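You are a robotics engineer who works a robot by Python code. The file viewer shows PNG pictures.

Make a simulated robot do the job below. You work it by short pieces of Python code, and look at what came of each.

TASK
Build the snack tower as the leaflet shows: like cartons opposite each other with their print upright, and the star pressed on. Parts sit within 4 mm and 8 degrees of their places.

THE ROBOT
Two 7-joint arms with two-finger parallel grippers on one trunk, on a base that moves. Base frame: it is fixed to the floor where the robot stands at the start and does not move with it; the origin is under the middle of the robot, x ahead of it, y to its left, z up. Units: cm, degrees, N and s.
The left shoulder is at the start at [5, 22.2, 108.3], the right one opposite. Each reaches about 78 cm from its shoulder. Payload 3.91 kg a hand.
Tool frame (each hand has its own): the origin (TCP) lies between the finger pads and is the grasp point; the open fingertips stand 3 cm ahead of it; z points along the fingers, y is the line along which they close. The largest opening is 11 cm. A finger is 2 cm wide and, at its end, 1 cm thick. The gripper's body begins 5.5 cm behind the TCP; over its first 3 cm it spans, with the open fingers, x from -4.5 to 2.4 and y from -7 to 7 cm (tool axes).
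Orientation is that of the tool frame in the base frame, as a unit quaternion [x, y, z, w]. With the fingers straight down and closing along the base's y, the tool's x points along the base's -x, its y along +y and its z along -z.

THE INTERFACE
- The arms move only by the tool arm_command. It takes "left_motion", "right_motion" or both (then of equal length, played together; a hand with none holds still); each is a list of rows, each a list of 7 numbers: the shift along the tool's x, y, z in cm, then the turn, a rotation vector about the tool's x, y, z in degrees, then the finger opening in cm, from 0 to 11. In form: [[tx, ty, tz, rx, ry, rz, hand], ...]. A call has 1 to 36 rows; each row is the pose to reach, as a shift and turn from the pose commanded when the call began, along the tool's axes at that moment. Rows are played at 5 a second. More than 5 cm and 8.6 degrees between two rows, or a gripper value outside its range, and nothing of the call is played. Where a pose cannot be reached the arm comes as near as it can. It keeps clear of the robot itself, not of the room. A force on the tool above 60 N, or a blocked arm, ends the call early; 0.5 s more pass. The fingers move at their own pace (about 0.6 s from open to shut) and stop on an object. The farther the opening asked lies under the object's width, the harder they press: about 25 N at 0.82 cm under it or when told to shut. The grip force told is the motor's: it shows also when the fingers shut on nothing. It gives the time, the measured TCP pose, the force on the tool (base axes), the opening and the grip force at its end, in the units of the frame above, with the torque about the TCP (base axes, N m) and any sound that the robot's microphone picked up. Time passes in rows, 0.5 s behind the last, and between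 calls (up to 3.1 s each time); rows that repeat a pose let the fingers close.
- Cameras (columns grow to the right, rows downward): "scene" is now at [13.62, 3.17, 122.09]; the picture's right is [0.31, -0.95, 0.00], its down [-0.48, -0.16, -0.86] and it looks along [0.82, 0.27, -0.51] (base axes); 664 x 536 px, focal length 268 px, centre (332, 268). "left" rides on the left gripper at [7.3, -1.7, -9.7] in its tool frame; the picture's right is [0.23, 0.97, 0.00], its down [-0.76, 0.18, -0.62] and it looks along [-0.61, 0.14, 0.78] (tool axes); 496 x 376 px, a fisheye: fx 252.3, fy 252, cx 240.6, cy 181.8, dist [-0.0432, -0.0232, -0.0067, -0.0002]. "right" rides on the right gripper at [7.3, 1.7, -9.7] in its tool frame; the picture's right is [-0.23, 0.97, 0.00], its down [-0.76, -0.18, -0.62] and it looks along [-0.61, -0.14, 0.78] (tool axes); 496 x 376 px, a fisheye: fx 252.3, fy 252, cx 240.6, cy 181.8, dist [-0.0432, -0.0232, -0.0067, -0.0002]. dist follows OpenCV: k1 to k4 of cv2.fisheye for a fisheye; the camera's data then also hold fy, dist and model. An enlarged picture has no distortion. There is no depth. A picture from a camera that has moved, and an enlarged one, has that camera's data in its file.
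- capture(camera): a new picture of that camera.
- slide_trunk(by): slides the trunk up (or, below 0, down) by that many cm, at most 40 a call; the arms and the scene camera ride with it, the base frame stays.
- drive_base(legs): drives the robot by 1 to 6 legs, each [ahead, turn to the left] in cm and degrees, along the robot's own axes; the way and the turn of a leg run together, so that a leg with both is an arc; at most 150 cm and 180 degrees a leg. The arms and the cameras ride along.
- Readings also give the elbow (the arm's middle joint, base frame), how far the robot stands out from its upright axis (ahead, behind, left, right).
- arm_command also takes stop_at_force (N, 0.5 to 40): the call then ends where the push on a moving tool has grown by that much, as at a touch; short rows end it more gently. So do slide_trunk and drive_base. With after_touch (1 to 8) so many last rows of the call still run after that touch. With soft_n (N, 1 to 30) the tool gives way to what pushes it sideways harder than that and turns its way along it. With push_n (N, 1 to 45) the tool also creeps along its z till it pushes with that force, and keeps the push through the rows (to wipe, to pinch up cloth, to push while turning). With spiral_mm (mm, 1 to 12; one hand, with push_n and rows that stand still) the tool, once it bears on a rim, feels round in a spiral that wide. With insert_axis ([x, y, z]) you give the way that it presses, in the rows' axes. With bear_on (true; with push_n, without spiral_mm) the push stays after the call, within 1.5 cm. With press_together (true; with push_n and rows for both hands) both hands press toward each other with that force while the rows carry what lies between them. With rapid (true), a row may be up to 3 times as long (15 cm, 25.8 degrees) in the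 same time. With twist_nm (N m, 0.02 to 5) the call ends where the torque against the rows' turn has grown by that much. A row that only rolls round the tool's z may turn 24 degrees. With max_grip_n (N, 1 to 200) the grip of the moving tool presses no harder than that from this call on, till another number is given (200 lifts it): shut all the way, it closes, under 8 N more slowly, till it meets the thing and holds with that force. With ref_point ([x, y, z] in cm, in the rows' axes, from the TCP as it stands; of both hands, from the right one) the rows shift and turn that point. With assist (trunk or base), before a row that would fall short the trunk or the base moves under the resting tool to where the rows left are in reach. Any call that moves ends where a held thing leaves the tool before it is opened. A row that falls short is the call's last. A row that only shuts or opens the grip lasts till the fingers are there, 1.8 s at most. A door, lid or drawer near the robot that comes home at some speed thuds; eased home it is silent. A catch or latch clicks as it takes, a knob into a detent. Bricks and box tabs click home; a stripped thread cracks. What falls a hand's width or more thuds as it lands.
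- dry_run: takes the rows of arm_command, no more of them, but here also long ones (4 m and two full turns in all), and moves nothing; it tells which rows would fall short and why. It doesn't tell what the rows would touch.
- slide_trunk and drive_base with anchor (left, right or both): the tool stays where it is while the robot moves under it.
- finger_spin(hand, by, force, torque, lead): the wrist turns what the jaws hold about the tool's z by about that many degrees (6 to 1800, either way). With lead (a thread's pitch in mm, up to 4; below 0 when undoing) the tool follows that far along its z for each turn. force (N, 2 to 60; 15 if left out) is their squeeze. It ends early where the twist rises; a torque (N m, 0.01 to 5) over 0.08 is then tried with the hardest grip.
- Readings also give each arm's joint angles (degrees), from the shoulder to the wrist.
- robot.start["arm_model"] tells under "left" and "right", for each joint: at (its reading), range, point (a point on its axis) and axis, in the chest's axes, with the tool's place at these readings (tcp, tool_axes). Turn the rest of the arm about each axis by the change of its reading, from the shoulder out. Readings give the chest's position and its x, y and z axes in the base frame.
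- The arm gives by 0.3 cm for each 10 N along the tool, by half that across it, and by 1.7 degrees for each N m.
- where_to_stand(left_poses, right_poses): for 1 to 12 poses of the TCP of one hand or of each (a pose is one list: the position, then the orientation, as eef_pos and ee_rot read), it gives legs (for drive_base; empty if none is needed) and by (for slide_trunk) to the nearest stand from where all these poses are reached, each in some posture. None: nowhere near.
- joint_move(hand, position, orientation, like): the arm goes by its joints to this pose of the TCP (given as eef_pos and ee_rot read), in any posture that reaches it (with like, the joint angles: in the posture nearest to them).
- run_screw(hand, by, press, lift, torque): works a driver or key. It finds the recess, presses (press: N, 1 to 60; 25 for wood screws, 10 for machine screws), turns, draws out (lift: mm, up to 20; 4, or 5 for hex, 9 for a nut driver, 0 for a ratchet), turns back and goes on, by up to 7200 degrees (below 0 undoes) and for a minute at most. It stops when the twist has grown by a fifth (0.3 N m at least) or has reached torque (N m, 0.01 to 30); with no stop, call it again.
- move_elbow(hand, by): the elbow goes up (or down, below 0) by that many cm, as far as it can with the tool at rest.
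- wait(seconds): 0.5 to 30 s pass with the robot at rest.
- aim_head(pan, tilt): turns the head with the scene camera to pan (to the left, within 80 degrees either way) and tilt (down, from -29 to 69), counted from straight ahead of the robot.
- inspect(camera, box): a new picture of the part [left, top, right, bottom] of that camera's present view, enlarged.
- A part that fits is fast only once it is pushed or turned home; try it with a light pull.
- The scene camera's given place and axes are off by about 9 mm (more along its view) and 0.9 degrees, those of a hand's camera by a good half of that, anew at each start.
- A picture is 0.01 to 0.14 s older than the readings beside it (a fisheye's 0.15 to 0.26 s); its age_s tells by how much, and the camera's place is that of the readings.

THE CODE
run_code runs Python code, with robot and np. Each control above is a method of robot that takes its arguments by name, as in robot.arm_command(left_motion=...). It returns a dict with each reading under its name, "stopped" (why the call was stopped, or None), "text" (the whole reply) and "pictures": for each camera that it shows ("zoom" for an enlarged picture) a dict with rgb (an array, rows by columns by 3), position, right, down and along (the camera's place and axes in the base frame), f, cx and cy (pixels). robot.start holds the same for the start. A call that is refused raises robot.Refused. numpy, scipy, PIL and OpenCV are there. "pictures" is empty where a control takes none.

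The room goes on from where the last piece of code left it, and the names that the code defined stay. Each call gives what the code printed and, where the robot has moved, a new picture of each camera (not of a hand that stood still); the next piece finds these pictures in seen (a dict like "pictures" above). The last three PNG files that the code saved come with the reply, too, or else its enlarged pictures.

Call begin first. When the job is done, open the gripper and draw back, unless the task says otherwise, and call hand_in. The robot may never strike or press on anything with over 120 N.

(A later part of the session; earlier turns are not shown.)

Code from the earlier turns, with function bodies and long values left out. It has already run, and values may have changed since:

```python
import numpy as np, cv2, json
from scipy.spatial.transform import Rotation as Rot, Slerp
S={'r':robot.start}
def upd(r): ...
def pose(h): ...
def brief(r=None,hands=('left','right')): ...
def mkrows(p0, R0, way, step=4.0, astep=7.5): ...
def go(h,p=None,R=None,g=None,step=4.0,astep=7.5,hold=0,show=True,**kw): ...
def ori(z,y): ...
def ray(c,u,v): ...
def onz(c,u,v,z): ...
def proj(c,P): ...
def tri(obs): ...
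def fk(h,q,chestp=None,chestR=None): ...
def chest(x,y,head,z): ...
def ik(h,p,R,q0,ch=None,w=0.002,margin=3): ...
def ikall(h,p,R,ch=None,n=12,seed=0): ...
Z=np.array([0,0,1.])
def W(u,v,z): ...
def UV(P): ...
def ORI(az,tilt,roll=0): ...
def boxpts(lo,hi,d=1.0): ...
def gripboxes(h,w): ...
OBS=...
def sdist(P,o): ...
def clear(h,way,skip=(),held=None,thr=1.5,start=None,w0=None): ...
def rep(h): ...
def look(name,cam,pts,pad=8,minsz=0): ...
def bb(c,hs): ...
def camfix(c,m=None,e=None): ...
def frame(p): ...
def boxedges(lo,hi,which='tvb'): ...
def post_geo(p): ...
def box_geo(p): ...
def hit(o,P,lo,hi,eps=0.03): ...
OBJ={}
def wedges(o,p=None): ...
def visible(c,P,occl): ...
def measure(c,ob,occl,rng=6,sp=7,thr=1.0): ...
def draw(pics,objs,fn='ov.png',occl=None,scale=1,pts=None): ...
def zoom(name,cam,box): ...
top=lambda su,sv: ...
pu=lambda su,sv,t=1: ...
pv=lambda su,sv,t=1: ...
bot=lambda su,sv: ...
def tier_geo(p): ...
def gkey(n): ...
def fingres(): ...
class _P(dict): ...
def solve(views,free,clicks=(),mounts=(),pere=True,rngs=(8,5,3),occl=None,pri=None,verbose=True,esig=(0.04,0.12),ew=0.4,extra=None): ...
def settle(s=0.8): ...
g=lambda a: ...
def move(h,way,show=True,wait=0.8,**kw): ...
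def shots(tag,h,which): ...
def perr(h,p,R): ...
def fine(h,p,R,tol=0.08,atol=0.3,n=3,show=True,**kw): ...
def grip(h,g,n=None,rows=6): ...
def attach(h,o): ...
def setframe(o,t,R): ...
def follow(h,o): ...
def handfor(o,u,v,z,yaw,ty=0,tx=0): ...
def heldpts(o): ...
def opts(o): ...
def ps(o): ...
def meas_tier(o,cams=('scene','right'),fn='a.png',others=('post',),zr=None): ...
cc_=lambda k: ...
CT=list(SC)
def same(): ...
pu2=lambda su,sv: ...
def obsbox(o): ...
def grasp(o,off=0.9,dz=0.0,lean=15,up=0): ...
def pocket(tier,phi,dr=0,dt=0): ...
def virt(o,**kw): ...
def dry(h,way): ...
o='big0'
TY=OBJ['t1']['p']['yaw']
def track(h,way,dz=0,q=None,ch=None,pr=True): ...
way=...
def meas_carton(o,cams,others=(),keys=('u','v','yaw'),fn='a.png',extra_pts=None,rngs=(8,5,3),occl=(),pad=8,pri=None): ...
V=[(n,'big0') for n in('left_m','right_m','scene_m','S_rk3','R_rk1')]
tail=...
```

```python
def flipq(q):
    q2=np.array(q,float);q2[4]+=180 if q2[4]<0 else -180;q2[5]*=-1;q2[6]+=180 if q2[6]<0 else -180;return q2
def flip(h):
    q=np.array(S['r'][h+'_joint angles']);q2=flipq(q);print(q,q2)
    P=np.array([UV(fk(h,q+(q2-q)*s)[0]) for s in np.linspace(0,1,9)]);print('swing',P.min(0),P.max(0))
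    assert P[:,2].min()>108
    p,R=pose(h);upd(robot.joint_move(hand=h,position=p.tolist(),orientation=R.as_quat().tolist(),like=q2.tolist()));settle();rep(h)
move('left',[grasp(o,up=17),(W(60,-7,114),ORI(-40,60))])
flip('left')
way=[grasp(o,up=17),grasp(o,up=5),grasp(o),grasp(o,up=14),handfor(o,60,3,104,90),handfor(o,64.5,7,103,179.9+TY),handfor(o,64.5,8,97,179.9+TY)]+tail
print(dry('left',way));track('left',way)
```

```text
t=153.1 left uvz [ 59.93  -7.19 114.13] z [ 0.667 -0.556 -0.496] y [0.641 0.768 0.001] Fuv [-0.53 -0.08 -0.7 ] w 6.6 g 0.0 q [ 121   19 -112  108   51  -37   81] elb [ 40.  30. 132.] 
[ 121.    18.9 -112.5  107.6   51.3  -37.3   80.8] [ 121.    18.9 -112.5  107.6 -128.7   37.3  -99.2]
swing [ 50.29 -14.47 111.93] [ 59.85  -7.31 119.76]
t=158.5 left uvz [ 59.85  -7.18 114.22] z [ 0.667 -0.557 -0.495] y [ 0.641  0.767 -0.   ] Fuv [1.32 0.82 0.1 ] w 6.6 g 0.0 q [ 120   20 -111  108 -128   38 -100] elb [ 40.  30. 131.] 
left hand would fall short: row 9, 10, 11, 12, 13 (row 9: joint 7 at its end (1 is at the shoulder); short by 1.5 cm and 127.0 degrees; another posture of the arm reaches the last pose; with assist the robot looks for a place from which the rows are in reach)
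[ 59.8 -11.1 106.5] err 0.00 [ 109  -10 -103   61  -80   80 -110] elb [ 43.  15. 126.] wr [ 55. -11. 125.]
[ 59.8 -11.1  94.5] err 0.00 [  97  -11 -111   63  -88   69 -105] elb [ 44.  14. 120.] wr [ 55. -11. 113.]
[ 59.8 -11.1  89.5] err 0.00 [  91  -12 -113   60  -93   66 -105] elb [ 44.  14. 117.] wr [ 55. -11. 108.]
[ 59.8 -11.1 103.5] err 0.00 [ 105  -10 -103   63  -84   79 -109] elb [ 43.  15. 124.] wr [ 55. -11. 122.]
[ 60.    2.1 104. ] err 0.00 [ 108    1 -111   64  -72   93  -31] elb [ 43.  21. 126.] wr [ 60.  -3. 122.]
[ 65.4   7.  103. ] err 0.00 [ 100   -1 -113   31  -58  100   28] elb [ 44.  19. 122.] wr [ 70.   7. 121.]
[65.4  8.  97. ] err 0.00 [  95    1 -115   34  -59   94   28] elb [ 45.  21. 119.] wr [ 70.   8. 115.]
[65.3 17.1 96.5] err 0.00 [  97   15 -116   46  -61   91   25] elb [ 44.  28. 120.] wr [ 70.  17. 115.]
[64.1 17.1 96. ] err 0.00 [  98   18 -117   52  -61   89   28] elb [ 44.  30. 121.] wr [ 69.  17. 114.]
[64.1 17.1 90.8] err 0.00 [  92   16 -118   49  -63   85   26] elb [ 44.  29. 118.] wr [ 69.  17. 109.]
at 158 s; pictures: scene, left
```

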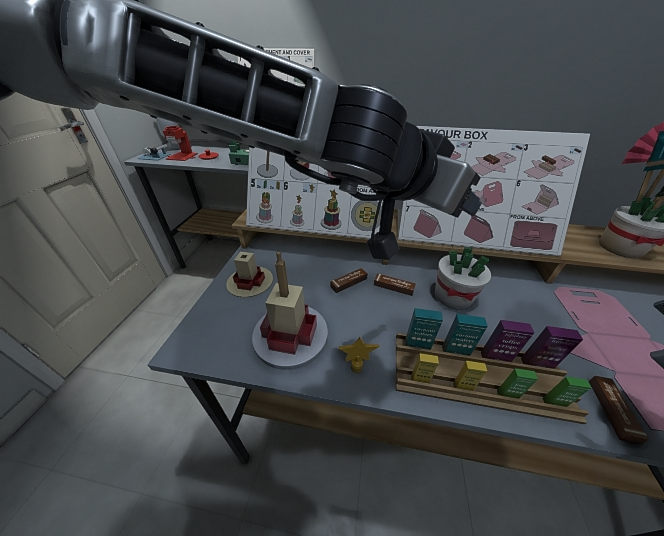

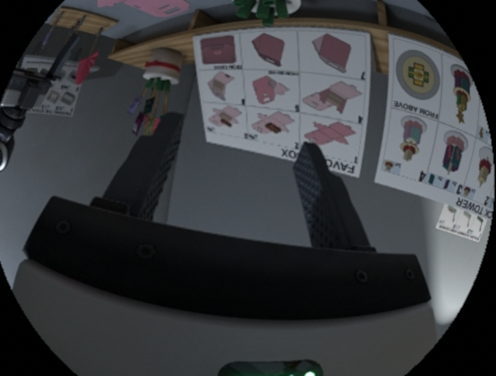

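```python
_mk=mkrows
def mkrows(*a,**k):
    rows=_mk(*a,**k);prev=np.zeros(3)
    for r in rows:
        v=np.array(r[3:6]);n=np.linalg.norm(v)
        if n>1e-6:
            v2=v-360*v/n
            if np.linalg.norm(v2-prev)<np.linalg.norm(v-prev): v=v2
        r[3:6]=map(float,v);prev=v
    return rows
move('left',[(*grasp(o,up=17),6.6),(*grasp(o,up=5),6.6)])
print(dry('left',way[2:]))
for k in CT:
    if 'big' in k: OBJ[k]['p'].update(t=2.16,w=5.18)
obsbox(o)
move('left',[(*grasp(o,up=3.5),6.6)],step=0.5,mind=.3)
move('left',[(*grasp(o),6.6)],step=0.5,stop_at_force=3,mind=.3)
print(UV(grasp(o)[0]))
look('tmp','scene',opts(o),minsz=100);look('tmp2','right',opts(o),minsz=83)
```

```text
t=162.0 left uvz [ 59.82 -11.11  94.39] z [ 0.259 -0.001 -0.966] y [0.008 1.    0.001] Fuv [0.02 0.51 0.4 ] w 6.6 g 0.1 q [ 100  -13 -116   62  -82   66 -106] elb [ 43.  14. 121.] 
every row is in reach
  near: {('f+', 'big0'): 0.79, ('f-', 'big0'): 0.79, ('f-', 'big1'): 0.91}
t=163.9 left uvz [ 59.74 -11.04  93.12] z [ 0.259 -0.001 -0.966] y [0.008 1.    0.001] Fuv [0.19 0.37 0.4 ] w 6.6 g 0.1 q [  99  -13 -117   62  -83   64 -105] elb [ 43.  13. 121.] 
  near: {('f+', 'big0'): 0.71, ('f-', 'big0'): 0.67, ('f-', 'big1'): 0.83, ('fb+', 'big0'): 1.21, ('fb-', 'big0'): 1.21, ('fb-', 'big1'): 0.98}
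t=166.8 left uvz [ 59.61 -11.11  89.4 ] z [ 0.259 -0.001 -0.966] y [0.008 1.    0.001] Fuv [-0.32  0.38  0.9 ] w 6.6 g 0.1 q [  94  -14 -119   59  -87   62 -105] elb [ 43.  13. 119.] 
[ 59.77 -11.13  89.54]
at 167 s; pictures: scene, left, 368_zoom.png, 370_zoom.png
```

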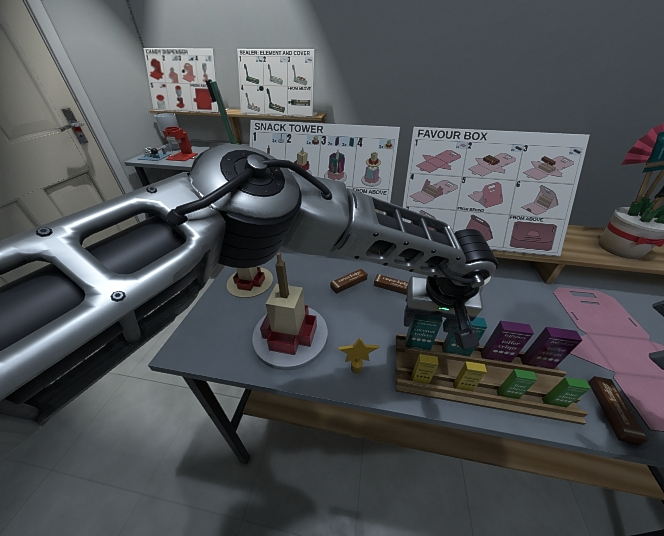

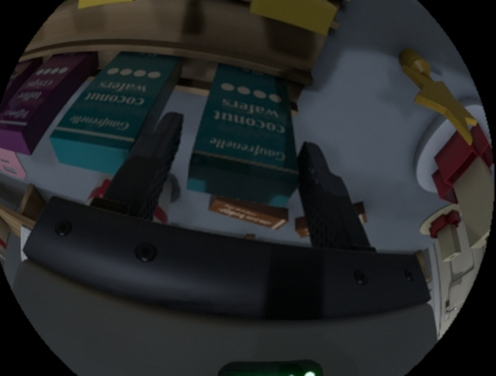

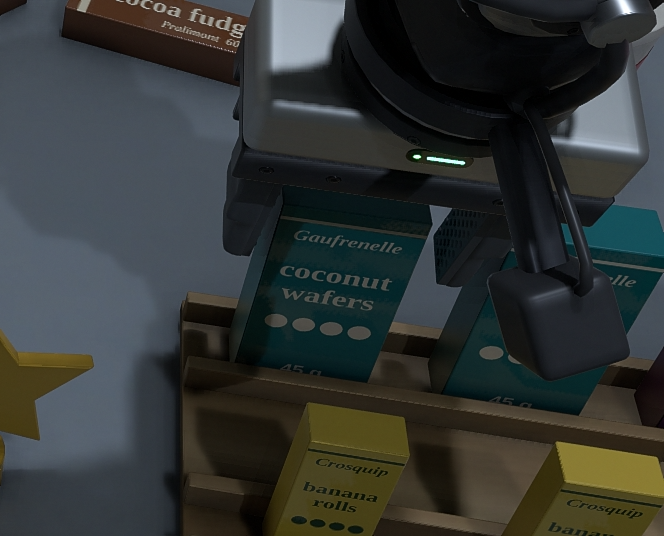

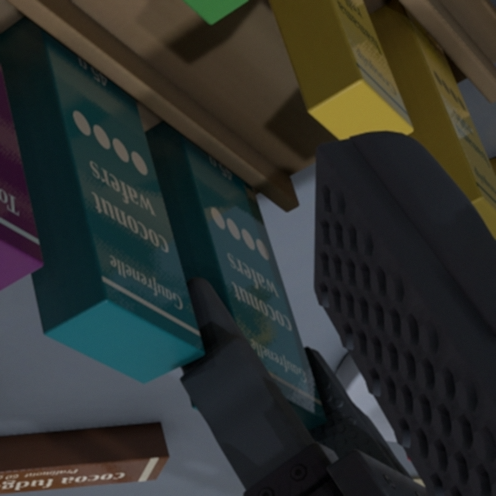

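```python
grip('left',5.7,10,2);grip('left',0,10,6)
attach('left',o);del OBS[o]
p,R=pose('left')
move('left',[(p+4*Z,R)],step=0.7,check=False,stop_at_force=5)
move('left',[(p+13.5*Z,R)],step=2,check=False)
follow('left',o);print(ps(o));OBJ[o]['p']['which']='tvb'
meas_carton(o,('left','right','scene'),keys=('u','v','z','yaw','tx','ty','H'),rngs=(12,8,4,3))
```

```text
t=168.0 left uvz [ 59.62 -11.11  89.41] z [ 0.259 -0.001 -0.966] y [0.008 1.    0.001] Fuv [-0.27  0.16  0.4 ] w 5.8 g 0.1 q [  94  -14 -119   59  -87   62 -105] elb [ 43.  13. 119.] 
t=170.3 left uvz [ 59.63 -11.11  89.41] z [ 0.259 -0.001 -0.966] y [0.008 1.    0.001] Fuv [-0.25 -0.66  0.2 ] w 5.18 g 9.9 q [  94  -14 -119   59  -87   62 -105] elb [ 43.  13. 119.] 
t=173.2 left uvz [ 59.81 -11.19  93.51] z [ 0.259 -0.001 -0.966] y [0.008 1.    0.001] Fuv [-0.52 -0.91 -0.5 ] w 5.18 g 9.9 q [  98  -13 -116   62  -84   66 -106] elb [ 43.  14. 121.] 
t=175.3 left uvz [ 59.71 -11.1  102.85] z [ 0.259 -0.001 -0.966] y [0.008 1.    0.001] Fuv [-1.12  0.46 -0.8 ] w 5.18 g 10.1 q [ 107  -11 -108   63  -79   74 -108] elb [ 43.  15. 126.] 
u=60.75 v=-11.12 z=102.98 yaw=-0.50 ty=0.00 tx=-0.00
{'left_m:big0': (203, 0.34), 'right_m:big0': (112, 0.25), 'scene_m:big0': (169, 0.29)}
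big0 u=60.58(0.04) v=-11.25(0.04) z=103.01(0.04) yaw=-0.69(0.18) tx=0.05(0.14) ty=-0.05(0.17) H=10.74(0.04)
max e [0.01 0.01 0.02 0.04 0.06 0.03]
at 175 s; pictures: scene, left, a.png
```

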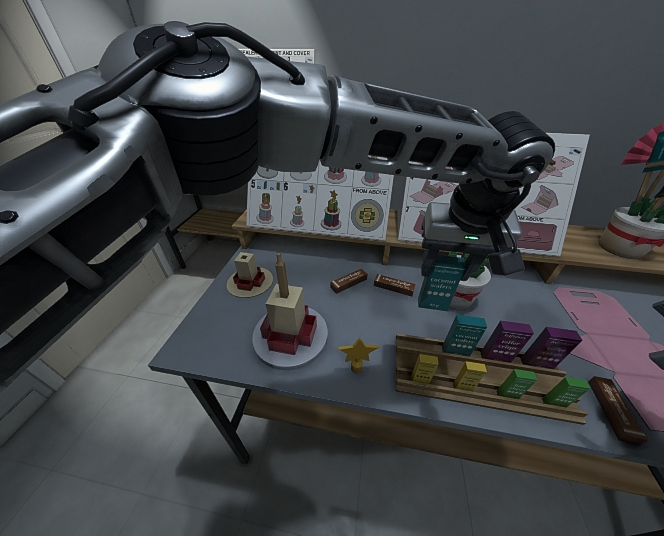

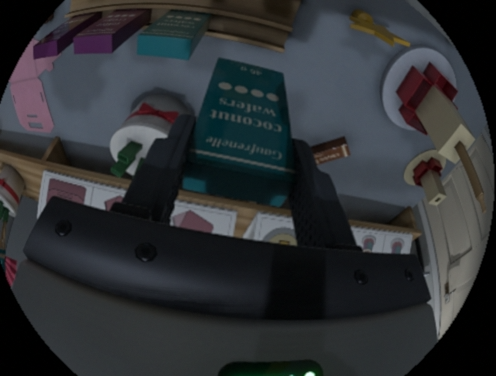

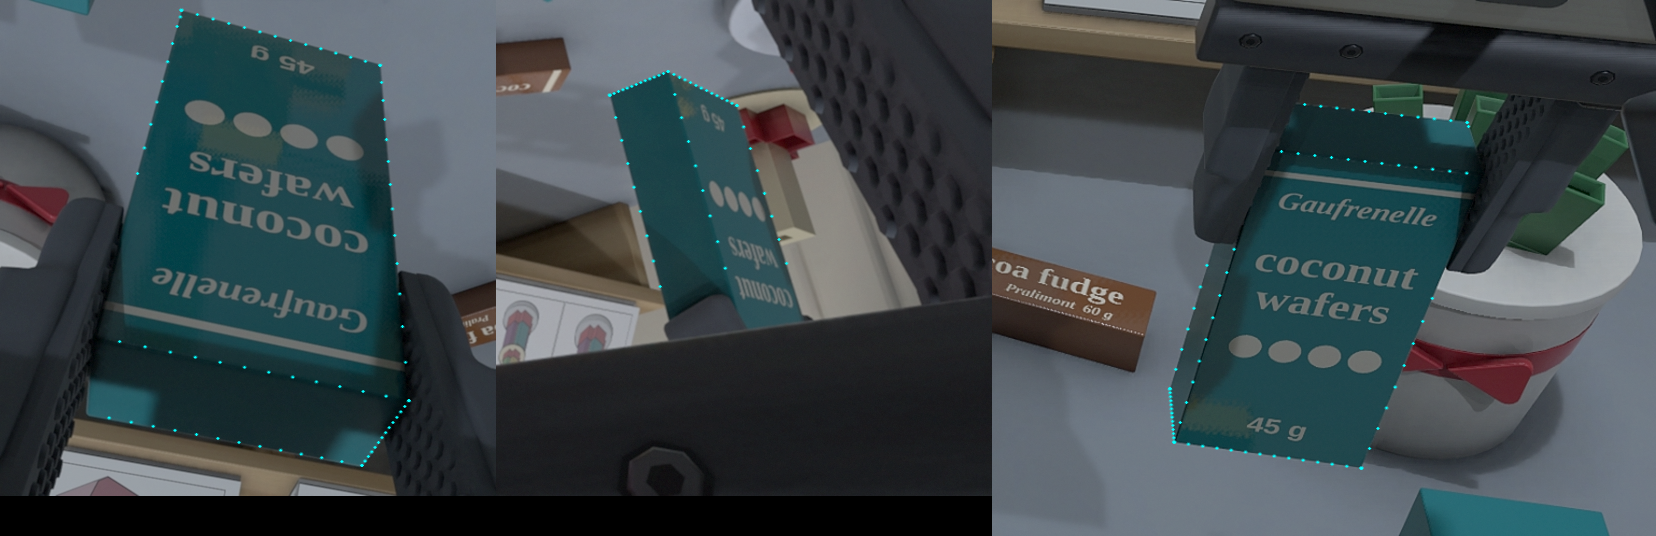

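```python
for k in CT:
    if 'big' in k: OBJ[k]['p']['H']=10.76
attach('left',o);HP=heldpts(o)
move('left',[handfor(o,60,2,104,90)],held=HP,astep=6)
move('left',[handfor(o,65,7,103.5,179.9+TY),handfor(o,65,8,98,179.9+TY)],held=HP,astep=6)
ZR=OBJ['t1']['p']['z']+OBJ['t1']['p']['ph'];HB=10.76
move('left',[handfor(o,*pocket('t1',0,1.4),ZR+HB+3.5,180+TY)],held=HP,step=1.5)
move('right',[(W(58,-20,104),ORI(70,25)),(W(62,-3,99),ORI(82,22))])
move('left',[handfor(o,*pocket('t1',0,0.5),ZR+HB+2,180+TY)],check=False,step=.5)
def meas_place(h,o,tier,phi,cams,fn='a.png',others=('post',),rngs=(10,6,3)):
    follow(h,o);pred=dict(OBJ[o]['p']);print('pred',ps(o))
    T=OBJ[tier]['p'];pu_,pv_=pocket(tier,phi)
    meas_carton(o,cams,others=(tier,*others),keys=('u','v','z','yaw','tx','ty'),fn=fn,rngs=rngs,extra_pts=bb((pu_,pv_,T['z']+T['ph']/2),(T['a'],T['a'],T['ph']/2)),occl=[k for k in PLACED],pad=5)
    t,Rm=frame(OBJ[o]['p']);b=UV(t+Rm@[0,0,-OBJ[o]['p']['H']]);a=np.radians(phi+T['yaw']);d=b[:2]-[pu_,pv_]
    er=d@[np.cos(a),np.sin(a)];et=d@[-np.sin(a),np.cos(a)];dy=(OBJ[o]['p']['yaw']-T['yaw']-phi)%360-180
    print(f'bottom: radial {er:.2f} tangential {et:.2f} above rim {b[2]-T["z"]-T["ph"]:.2f} yaw err {dy:.2f}')
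    return er,et,b[2]-T['z']-T['ph'],dy
PLACED=[]
meas_place('left',o,'t1',0,('left','right','scene'))
```

```text
t=179.6 left uvz [ 59.86   1.26 103.82] z [-0.003  0.254 -0.967] y [-1.    -0.005  0.002] Fuv [ 0.18  0.78 -0.5 ] w 5.18 g 10.9 q [ 111   -2 -116   63  -67   90  -32] elb [ 43.  19. 127.] 
t=184.2 left uvz [65.86  7.67 97.88] z [-0.257  0.009 -0.966] y [-0.025 -1.    -0.002] Fuv [-0.34 -0.13 -0.8 ] w 5.18 g 10.2 q [  96   -2 -119   30  -56   95   26] elb [ 45.  19. 119.] 
t=186.9 left uvz [65.38 17.12 97.3 ] z [-0.265  0.006 -0.964] y [-0.015 -1.    -0.002] Fuv [-0.25  0.26 -0.7 ] w 5.18 g 9.9 q [ 100   13 -125   45  -53   90   23] elb [ 44.  27. 122.] 
t=190.4 right uvz [62.16 -3.04 99.18] z [ 0.055  0.375 -0.925] y [-0.99   0.144 -0.   ] Fuv [-0.59  0.55  0.  ] w 10.99 g 0.0 q [  99   23 -105   79  112  -61  -32] elb [ 43. -32. 121.] 
t=192.4 left uvz [64.47 16.89 95.8 ] z [-0.254  0.002 -0.967] y [-0.026 -1.     0.004] Fuv [-0.07  0.12 -0.6 ] w 5.18 g 9.3 q [ 100   15 -125   50  -54   86   25] elb [ 44.  28. 122.] 
pred u=63.61 v=17.06 z=95.95 yaw=178.28 ty=0.29 tx=0.22
{'left_m:big0': (144, 0.35), 'left_m:t1': (143, 0.58), 'left_m:post': (15, 1.11), 'right_m:big0': (121, 0.22), 'right_m:t1': (224, 0.43), 'right_m:post': (53, 1.24), 'scene_m:big0': (96, 0.28), 'scene_m:t1': (253, 0.54), 'scene_m:post': (91, 0.47)}
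big0 u=63.74(0.02) v=16.93(0.02) z=95.78(0.02) yaw=178.67(0.20) tx=0.15(0.17) ty=0.39(0.11)
max e [0.04 0.04 0.04 0.16 0.19 0.04]
bottom: radial 0.66 tangential -0.25 above rim 1.84 yaw err 0.09
at 192 s; pictures: scene, right, left, a.png
```

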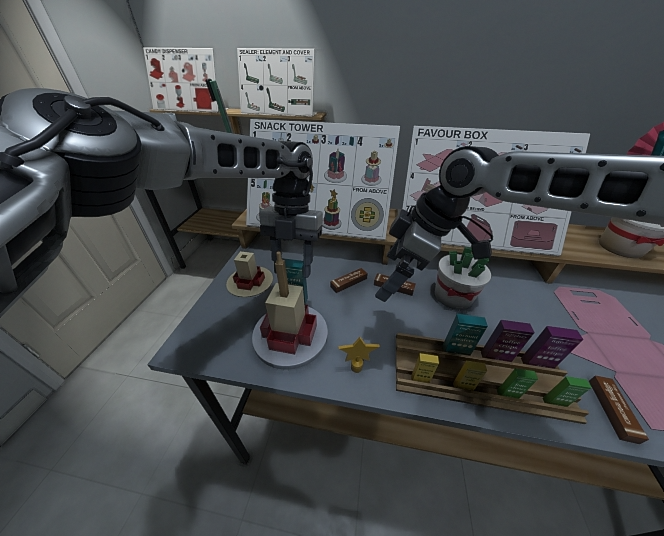

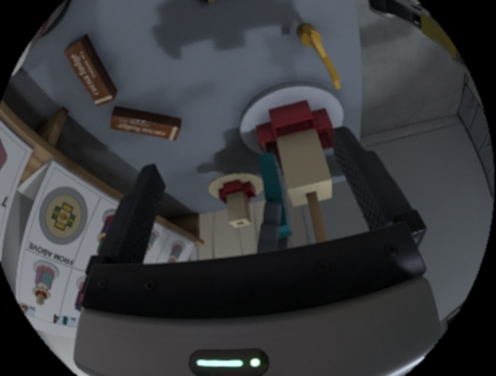

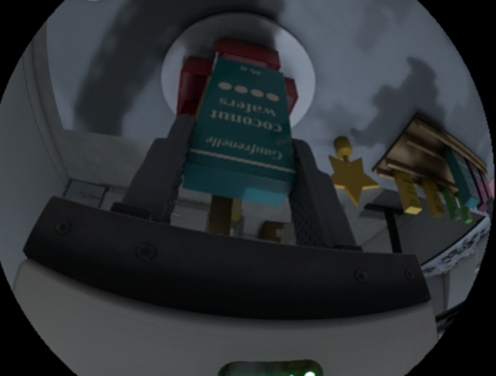

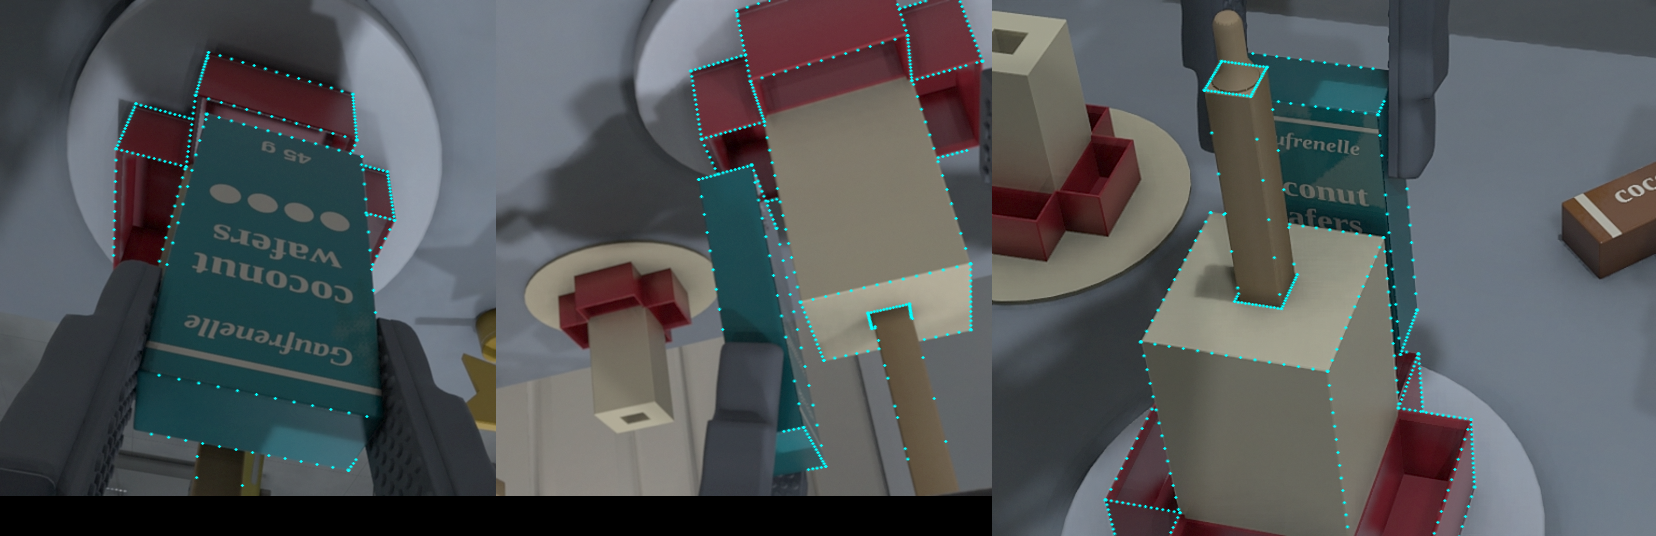

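```python
def over(o,tier,phi,hgt,dr=0,dt=0):
    T=OBJ[tier]['p'];return handfor(o,*pocket(tier,phi,dr,dt),T['z']+T['ph']+OBJ[o]['p']['H']+hgt,phi+180+T['yaw'])
attach('left',o)
move('left',[over(o,'t1',0,1.3,0.05)],check=False,step=.3,stop_at_force=3)
move('left',[over(o,'t1',0,0.5,0.0)],check=False,step=.3,stop_at_force=3)
e=meas_place('left',o,'t1',0,('left','right','scene'))
```

```text
t=194.2 left uvz [64.02 17.11 95.28] z [-0.263  0.007 -0.965] y [-0.023 -1.    -0.001] Fuv [-0.83  0.4  -0.5 ] w 5.18 g 10.2 q [ 100   16 -126   52  -54   86   26] elb [ 44.  29. 122.] 
t=196.0 left uvz [63.96 17.12 94.44] z [-0.262  0.001 -0.965] y [-0.036 -0.999  0.009] Fuv [-0.45 -0.61 -0.2 ] w 5.18 g 9.7 q [ 100   16 -125   52  -54   85   25] elb [ 44.  29. 121.] 
pred u=63.23 v=17.17 z=94.43 yaw=178.12 ty=-0.09 tx=0.40
{'left_m:big0': (146, 0.5), 'left_m:t1': (174, 0.37), 'left_m:post': (6, 1.04), 'right_m:big0': (105, 0.4), 'right_m:t1': (222, 0.47), 'right_m:post': (48, 1.18), 'scene_m:big0': (75, 0.26), 'scene_m:t1': (283, 0.58), 'scene_m:post': (91, 0.49)}
big0 u=63.17(0.02) v=17.19(0.02) z=94.49(0.02) yaw=177.99(0.26) tx=0.59(0.19) ty=-0.02(0.12)
max e [0.02 0.05 0.03 0.17 0.15 0.04]
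bottom: radial 0.01 tangential -0.09 above rim 0.55 yaw err -0.59
at 196 s; pictures: scene, left, a.png
```

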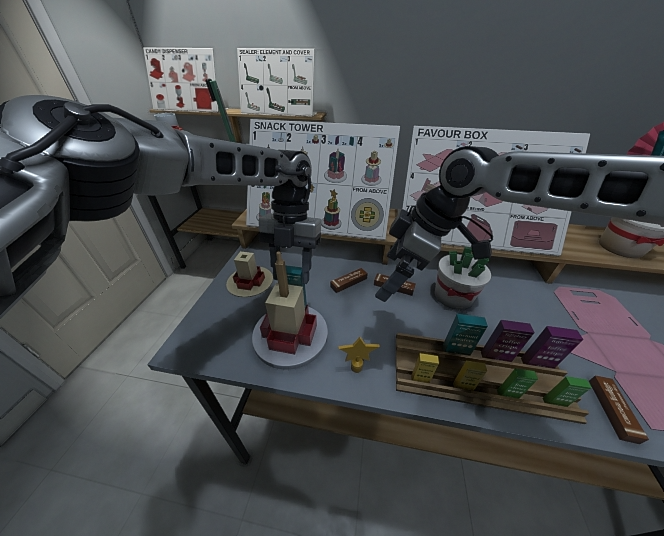

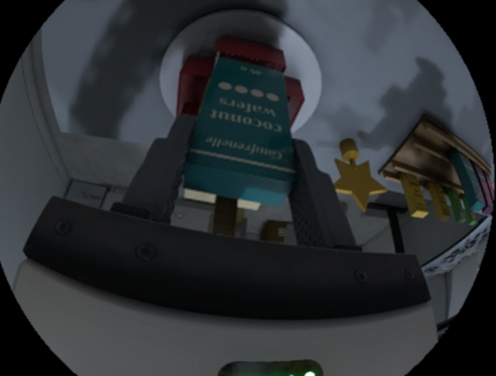

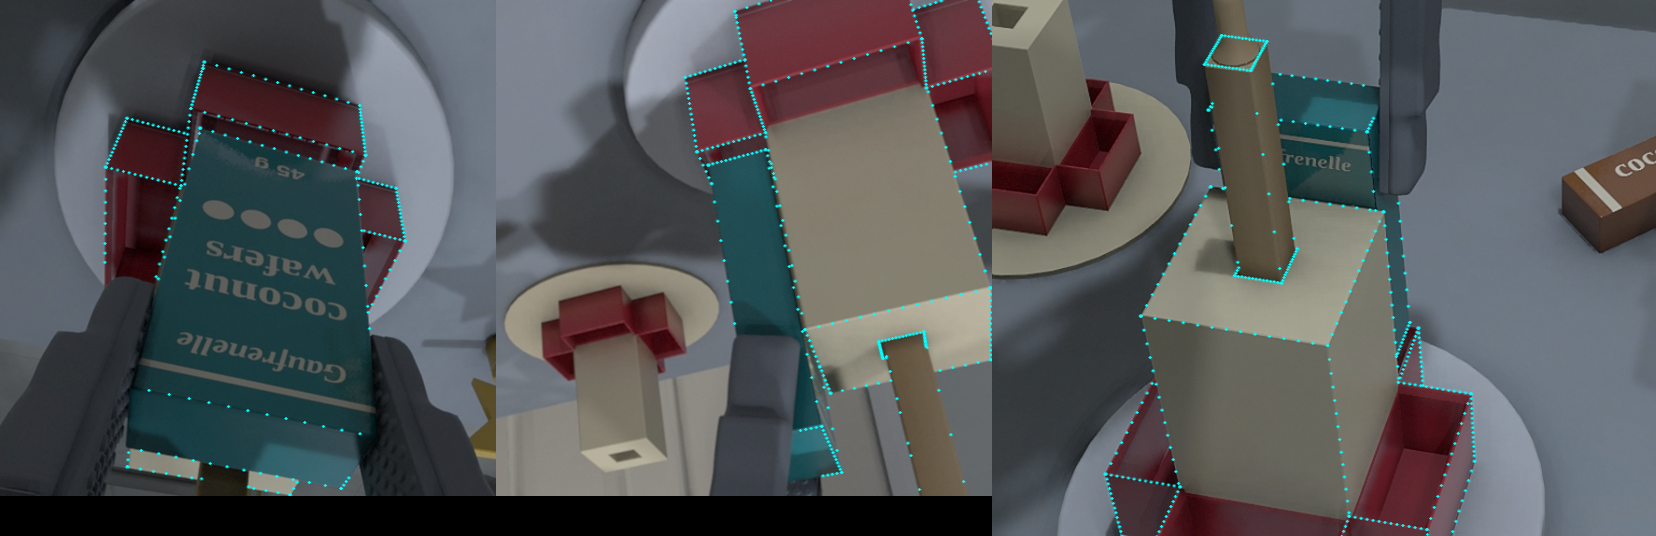

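```python
def hgt(h,o,tier):
    follow(h,o);T=OBJ[tier]['p'];return OBJ[o]['p']['z']-OBJ[o]['p']['H']-T['z']-T['ph']
def insert(h,o,tier,phi,depth):
    attach(h,o)
    r=move(h,[over(o,tier,phi,-1.0)],check=False,step=.15,stop_at_force=2.5)
    print('height over rim',round(hgt(h,o,tier),2))
    if r['stopped']: return False
    r=move(h,[over(o,tier,phi,-depth-0.5)],check=False,step=.15,stop_at_force=2.5)
    z=hgt(h,o,tier);print('height over rim',round(z,2))
    return z<-depth+0.25
ok=insert('left',o,'t1',0,3.36);print(ok)
e=meas_place('left',o,'t1',0,('left','right','scene'))
```

```text
t=199.4 left uvz [63.72 17.08 92.93] z [-0.26   0.012 -0.965] y [-0.02  -1.    -0.007] Fuv [-0.35  0.7  -0.3 ] w 5.18 g 10.3 q [  98   16 -126   52  -55   83   26] elb [ 44.  29. 120.] 
height over rim -0.96
t=203.6 left uvz [63.93 17.14 90.59] z [-0.259  0.005 -0.966] y [-0.027 -1.     0.002] Fuv [-0.26  1.09  0.1 ] w 5.18 g 10.4 q [  94   16 -123   50  -59   82   25] elb [ 44.  28. 118.] stopped in row 19 (left hand): the force on the tool changed by as much as was asked; the commanded pose now lies on the row's line, as far along as the tool got stopped in row 19 (left hand): the force on the tool changed by as much as was asked; the commanded pose now lies on the row's line, as far along as the tool got
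t=204.4 left uvz [63.94 17.15 90.59] z [-0.259  0.005 -0.966] y [-0.027 -1.     0.002] Fuv [-1.    0.54 -0.6 ] w 5.18 g 10.3 q [  94   16 -123   50  -59   82   25] elb [ 44.  28. 118.] 
height over rim -3.3
True
pred u=63.14 v=17.21 z=90.64 yaw=178.52 ty=0.12 tx=0.19
{'left_m:big0': (111, 0.21), 'left_m:t1': (192, 0.76), 'right_m:big0': (64, 0.49), 'right_m:t1': (221, 0.61), 'right_m:post': (16, 1.11), 'scene_m:big0': (22, 0.38), 'scene_m:t1': (325, 0.42), 'scene_m:post': (86, 0.65)}
big0 u=63.19(0.02) v=17.16(0.03) z=90.61(0.02) yaw=178.08(0.41) tx=0.10(0.32) ty=0.29(0.23)
max e [0.06 0.05 0.03 0.14 0.16 0.11]
bottom: radial 0.10 tangential -0.02 above rim -3.33 yaw err -0.50
at 204 s; pictures: scene, left, a.png
```

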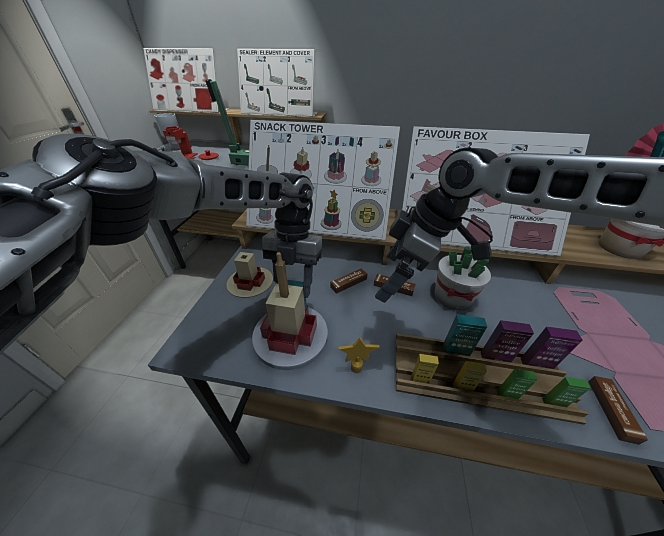

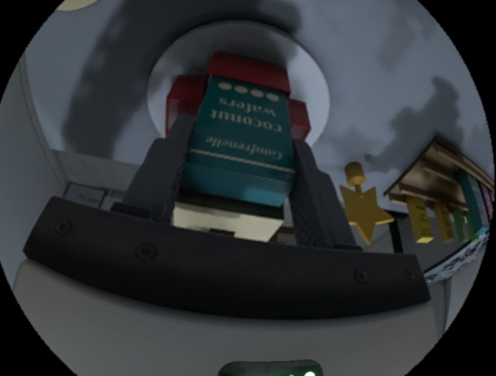

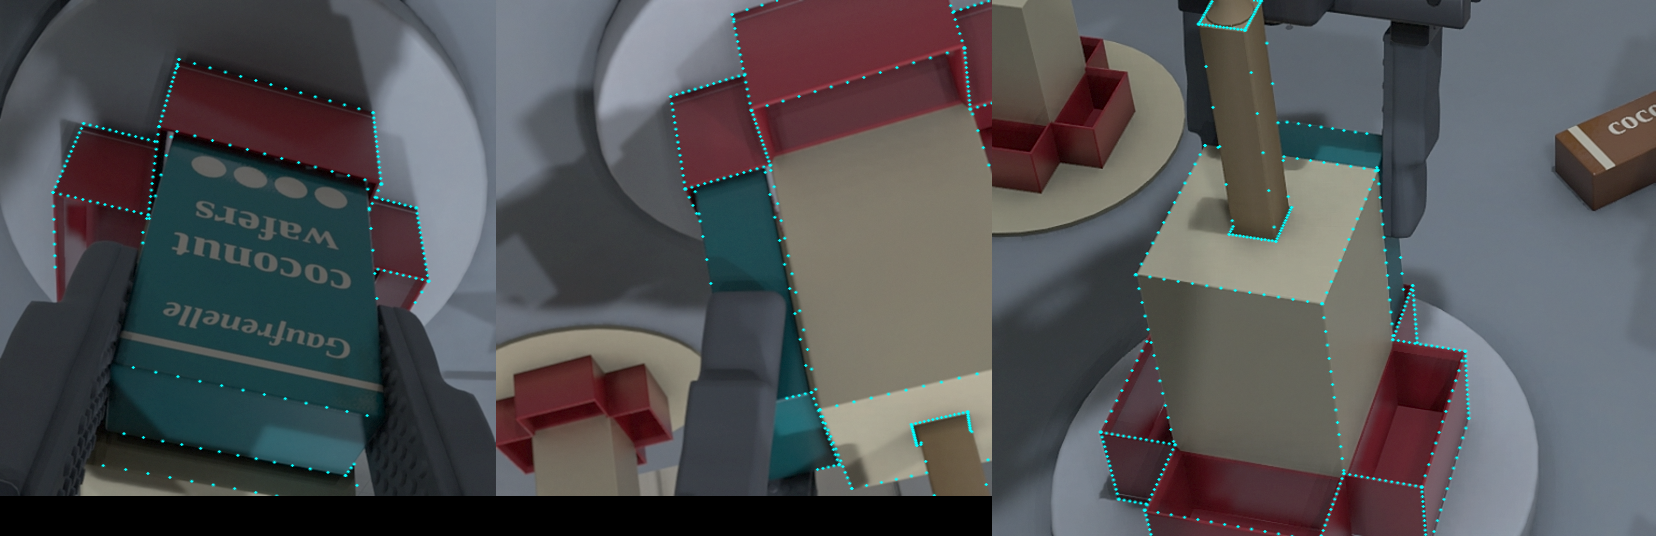

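```python
def release(h,o,phi,w,up=7,out=1.0):
    grip(h,w,rows=4);p,R=pose(h);a=np.radians(phi)
    move(h,[(p+up*Z+out*W(np.cos(a),np.sin(a),0),R)],check=False,step=1.2,stop_at_force=3)
    PLACED.append(o);obsbox(o)
release('left',o,0,6.6)
move('right',[(W(58,-20,104),ORI(40,15))])
move('left',[(W(64,28,104),ORI(180,5)),(W(62,32,116),ORI(180,-20))])
move('left',[(W(66,27,118),ORI(-20,65,120))])
flip('left')
```

```text
t=206.1 left uvz [63.94 17.15 90.59] z [-0.259  0.005 -0.966] y [-0.027 -1.     0.002] Fuv [-0.19 -0.37 -0.1 ] w 6.57 g 0.1 q [  94   16 -123   50  -59   82   25] elb [ 44.  28. 118.] 
t=210.2 left uvz [64.99 17.12 97.43] z [-0.259  0.005 -0.966] y [-0.027 -1.     0.002] Fuv [ 0.67  0.25 -0.1 ] w 6.57 g 0.0 q [ 100   15 -120   48  -57   90   25] elb [ 44.  28. 122.] 
t=212.9 right uvz [ 57.92 -19.93 103.86] z [ 0.194  0.161 -0.968] y [-0.645  0.764 -0.002] Fuv [-0.31 -0.03  0.3 ] w 10.99 g 0.1 q [ 116   49 -116  103  103  -67   10] elb [ 34. -43. 126.] 
t=215.7 left uvz [ 62.01  32.14 116.25] z [ 0.339  0.004 -0.941] y [ 0.005 -1.    -0.002] Fuv [ 0.92 -0.01 -0.1 ] w 6.57 g 0.1 q [ 133   53 -120   88  -76   79   31] elb [ 30.  45. 130.] 
t=218.7 left uvz [ 65.97  26.79 117.82] z [ 0.853 -0.311 -0.419] y [ 0.167 -0.599  0.783] Fuv [-0.94 -0.09 -0.9 ] w 6.57 g 0.0 q [ 128   67 -120  109 -108   31   96] elb [ 26.  49. 125.] 
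[ 128.5   67.3 -120.5  109.  -108.    31.    96.4] [ 128.5   67.3 -120.5  109.    72.   -31.   -83.6]
swing [ 63.57  19.84 117.82] [ 67.36  26.7  126.53]
t=223.9 left uvz [ 65.91  26.77 117.84] z [ 0.851 -0.314 -0.421] y [ 0.167 -0.598  0.784] Fuv [0.23 0.56 0.7 ] w 6.57 g 0.0 q [ 125   68 -116  109   72  -32  -85] elb [ 26.  49. 124.]
at 224 s; pictures: scene, right, left
```

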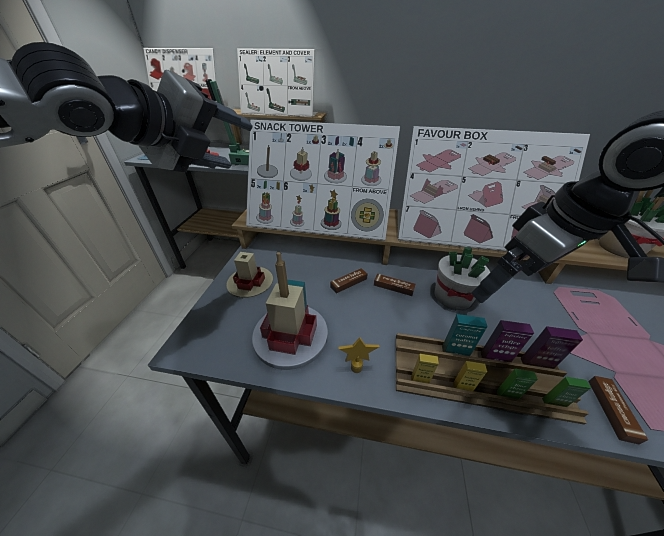

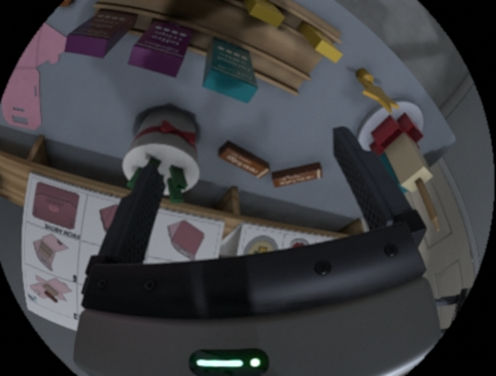

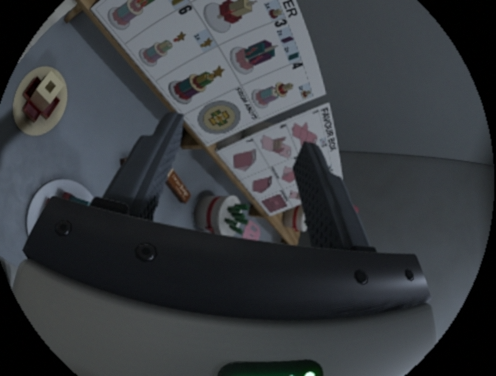

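```python
move('left',[(W(60,34,113),ORI(-70,30),11),(W(55,38,99),ORI(-98,22),11)])
def pick(h,o,cams,w,off=0.9,dz=0,lift=13.5,n=10,lean=15):
    OBJ[o]['p']['which']='tv'
    move(h,[(*grasp(o,off,dz,lean,up=5),w)],step=3)
    meas_carton(o,cams,occl=[k for k in CT if k!=o],keys=('u','v','yaw'),rngs=(14,8,4,3),fn='pre.png');obsbox(o)
    move(h,[(*grasp(o,off,dz,lean,up=3.6),w)],step=0.5,mind=.2,show=False)
    r=move(h,[(*grasp(o,off,dz,lean),w)],step=0.5,stop_at_force=3,mind=.2)
    d=pose(h)[0]-grasp(o,off,dz,lean)[0];print('grasp err',UV(d));assert not r['stopped'] and np.abs(d).max()<.35
    grip(h,OBJ[o]['p']['w']+.5,n,2);r=grip(h,0,n,6)
    assert abs(S['r'][h+'_width']-OBJ[o]['p']['w'])<.25
    attach(h,o);tl,Rl=OBJ[o]['hand'];tl[1]=0;del OBS[o]
    p,R=pose(h)
    r=move(h,[(p+3*Z,R)],step=0.7,check=False,stop_at_force=5,show=False,wait=0);assert not r['stopped']
    move(h,[(p+lift*Z,R)],step=2,check=False)
    follow(h,o);print(ps(o));OBJ[o]['p']['which']='tvb'
o='big1'
move('right',[(*grasp(o,up=12),6.6)])
pick('right',o,('right','scene'),6.6)
meas_carton(o,('right','scene'),keys=('u','v','z','yaw','tx','ty'),rngs=(12,8,4,3))
```

```text
t=228.5 left uvz [55.02 37.87 98.97] z [-0.051 -0.373 -0.926] y [ 0.99  -0.138  0.001] Fuv [-0.27  0.16 -0.4 ] w 10.97 g 0.0 q [ 110   67 -119   82  122  -79  -90] elb [ 28.  49. 121.] 
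t=230.8 right uvz [ 59.62 -19.15 101.59] z [ 0.261 -0.002 -0.965] y [ 0.005  1.    -0.001] Fuv [-0.19 -0.37 -0.6 ] w 6.6 g 0.0 q [ 117   40 -122  102   95  -65   58] elb [ 36. -40. 127.] 
t=232.7 right uvz [ 59.6  -19.02  94.7 ] z [ 0.259 -0.002 -0.966] y [0.014 1.    0.002] Fuv [-0.25  0.67  1.  ] w 6.6 g 0.0 q [ 109   38 -125  101   87  -58   63] elb [ 38. -40. 125.] 
{'right_m:big1': (161, 0.33), 'scene_m:big1': (134, 0.61)}
big1 u=60.61(0.05) v=-19.11(0.05) yaw=-0.13(0.28)
max e [0.01 0.04 0.03 0.05 0.04 0.05]
  near: {('f+', 'big1'): 0.84, ('f-', 'big1'): 0.84, ('f-', 'big2'): 0.93}
  near: {('f+', 'big1'): 0.71, ('f-', 'big1'): 0.7, ('f-', 'big2'): 0.82, ('fb+', 'big1'): 1.21, ('fb-', 'big1'): 1.21, ('fb-', 'big2'): 0.94}
t=237.3 right uvz [ 59.74 -19.06  89.57] z [ 0.26   0.002 -0.966] y [0.006 1.    0.003] Fuv [ 0.38  0.32 -0.8 ] w 6.6 g 0.0 q [ 101   38 -124   99   80  -54   65] elb [ 39. -39. 121.] 
grasp err [0.03 0.05 0.05]
t=239.3 right uvz [ 59.74 -19.07  89.57] z [ 0.26   0.002 -0.966] y [0.006 1.    0.003] Fuv [-1.15 -0.55 -0.2 ] w 6.12 g 0.1 q [ 101   38 -124   99   80  -54   65] elb [ 39. -39. 121.] 
t=241.6 right uvz [ 59.74 -19.07  89.57] z [ 0.26  -0.    -0.966] y [0.006 1.    0.001] Fuv [ 0.08  0.8  -0.3 ] w 5.16 g 9.3 q [ 101   38 -124   99   80  -54   65] elb [ 39. -39. 121.] 
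t=245.7 right uvz [ 59.63 -19.2  103.26] z [ 0.26  -0.    -0.966] y [0.006 1.    0.001] Fuv [ 0.13 -0.34 -0.2 ] w 5.16 g 9.7 q [ 116   42 -116  101   94  -70   57] elb [ 36. -41. 127.] 
u=60.50 v=-19.20 z=103.21 yaw=-0.13 ty=0.00 tx=0.00
{'right_m:big1': (156, 0.1), 'scene_m:big1': (150, 0.2)}
big1 u=60.46(0.06) v=-19.23(0.05) z=103.32(0.05) yaw=-0.34(0.25) tx=0.33(0.16) ty=0.14(0.15)
max e [0.   0.01 0.01 0.07 0.02 0.04]
at 246 s; pictures: scene, right, left, pre.png, a.png
```

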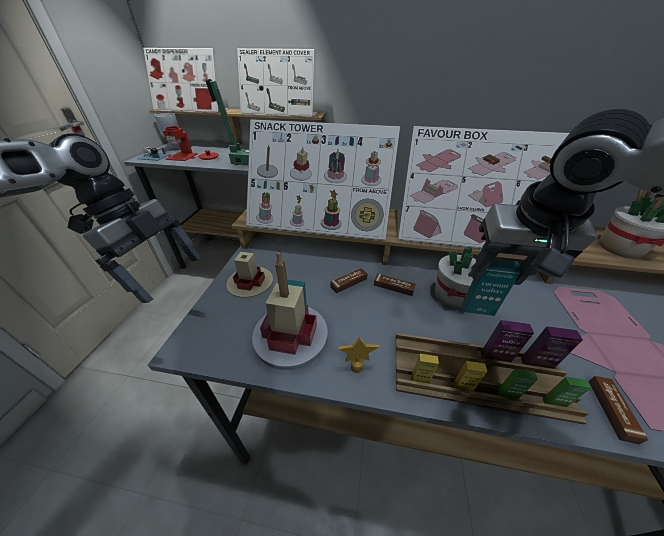

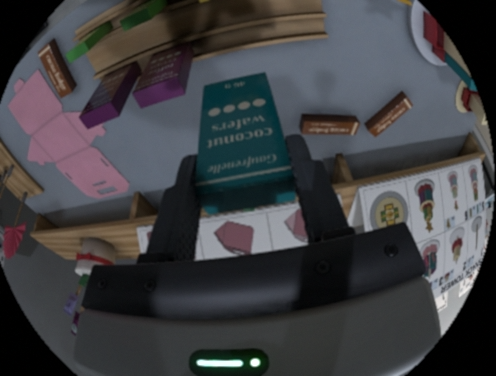

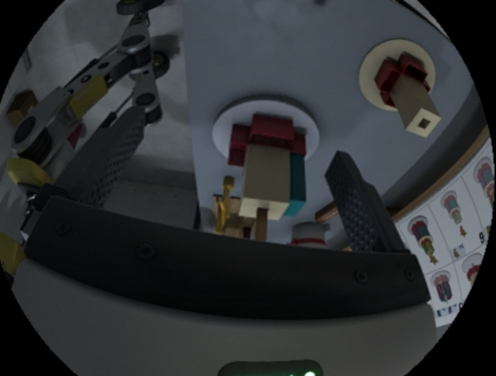

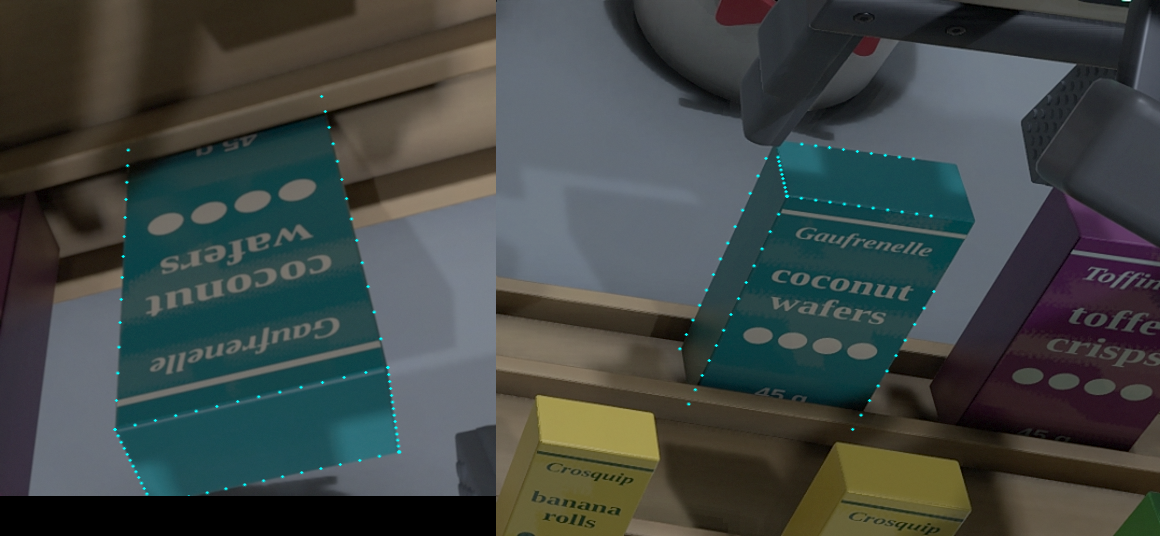

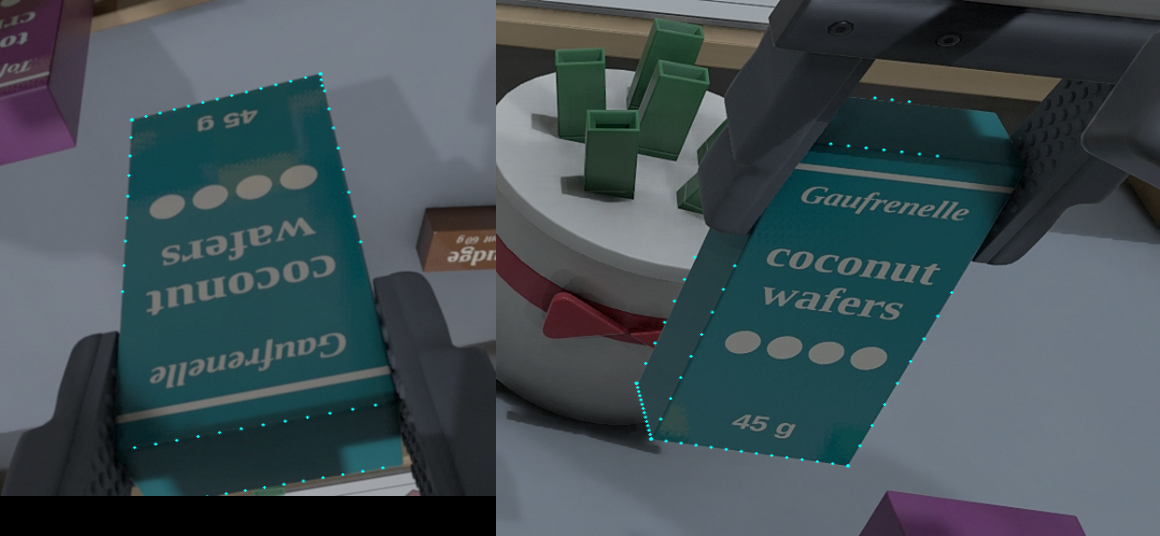

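```python
def align(h,o,tier,phi,cams,others=('post',),tol=0.09,n=3):
    move(h,[over(o,tier,phi,2,0.5)],check=False,step=.5,stop_at_force=3)
    e=meas_place(h,o,tier,phi,cams,others=others);attach(h,o)
    for i in range(n):
        r=move(h,[over(o,tier,phi,1.3,0.05)],check=False,step=.3,stop_at_force=3,show=False)
        r=move(h,[over(o,tier,phi,0.5,0.0)],check=False,step=.3,stop_at_force=3)
        e=meas_place(h,o,tier,phi,cams,others=others);attach(h,o)
        if max(abs(e[0]),abs(e[1]))<0.16: break
    return e
attach('right',o);HP=heldpts(o)
move('right',[handfor(o,60,-12,105,0),handfor(o,52,8,105,TY),handfor(o,*pocket('t1',180,2.5),103,TY),over(o,'t1',180,3.5,1.4)],held=HP,step=2.5)
e=align('right',o,'t1',180,('right','left','scene'))
```

```text
near: {('held', 't1'): 1.5}
t=250.7 right uvz [52.61 17.49 97.18] z [ 0.265 -0.005 -0.964] y [0.019 1.    0.   ] Fuv [ 0.07 -0.12 -1.9 ] w 5.16 g 9.5 q [ 103  -22 -110   64   96  -72   86] elb [ 41. -10. 123.] 
t=252.7 right uvz [53.67 17.52 95.96] z [ 0.256 -0.015 -0.967] y [ 0.028  1.    -0.008] Fuv [-0.31 -0.44 -0.9 ] w 5.16 g 9.7 q [ 100  -23 -111   61   96  -72   85] elb [ 41.  -9. 122.] 
pred u=54.50 v=17.46 z=96.01 yaw=-1.58 ty=0.34 tx=-0.19
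{'right_m:big1': (130, 0.66), 'right_m:t1': (152, 0.63), 'right_m:post': (2, 0.5), 'left_m:big1': (71, 0.17), 'left_m:t1': (258, 0.49), 'left_m:post': (26, 0.14), 'scene_m:big1': (127, 0.35), 'scene_m:t1': (256, 0.49)}
big1 u=54.46(0.02) v=17.39(0.02) z=95.94(0.02) yaw=-1.09(0.28) tx=-0.17(0.16) ty=0.22(0.13)
max e [0.02 0.03 0.04 0.13 0.04 0.11]
bottom: radial 0.48 tangential 0.03 above rim 2.00 yaw err 0.33
t=256.7 right uvz [54.06 17.55 94.49] z [ 0.255 -0.011 -0.967] y [ 0.029  1.    -0.003] Fuv [ 0.39 -0.09 -0.2 ] w 5.16 g 9.8 q [  97  -23 -111   59   93  -72   84] elb [ 42.  -9. 121.] 
pred u=54.86 v=17.42 z=94.47 yaw=-1.18 ty=0.30 tx=0.08
{'right_m:big1': (120, 0.62), 'right_m:t1': (168, 0.39), 'right_m:post': (2, 0.86), 'left_m:big1': (105, 0.33), 'left_m:t1': (245, 0.45), 'left_m:post': (23, 0.34), 'scene_m:big1': (112, 0.43), 'scene_m:t1': (241, 0.52)}
big1 u=54.90(0.02) v=17.45(0.03) z=94.48(0.02) yaw=-1.40(0.23) tx=0.23(0.19) ty=0.37(0.12)
max e [0.05 0.02 0.07 0.21 0.07 0.11]
bottom: radial 0.08 tangential -0.12 above rim 0.54 yaw err 0.02
at 257 s; pictures: scene, right, a.png
```

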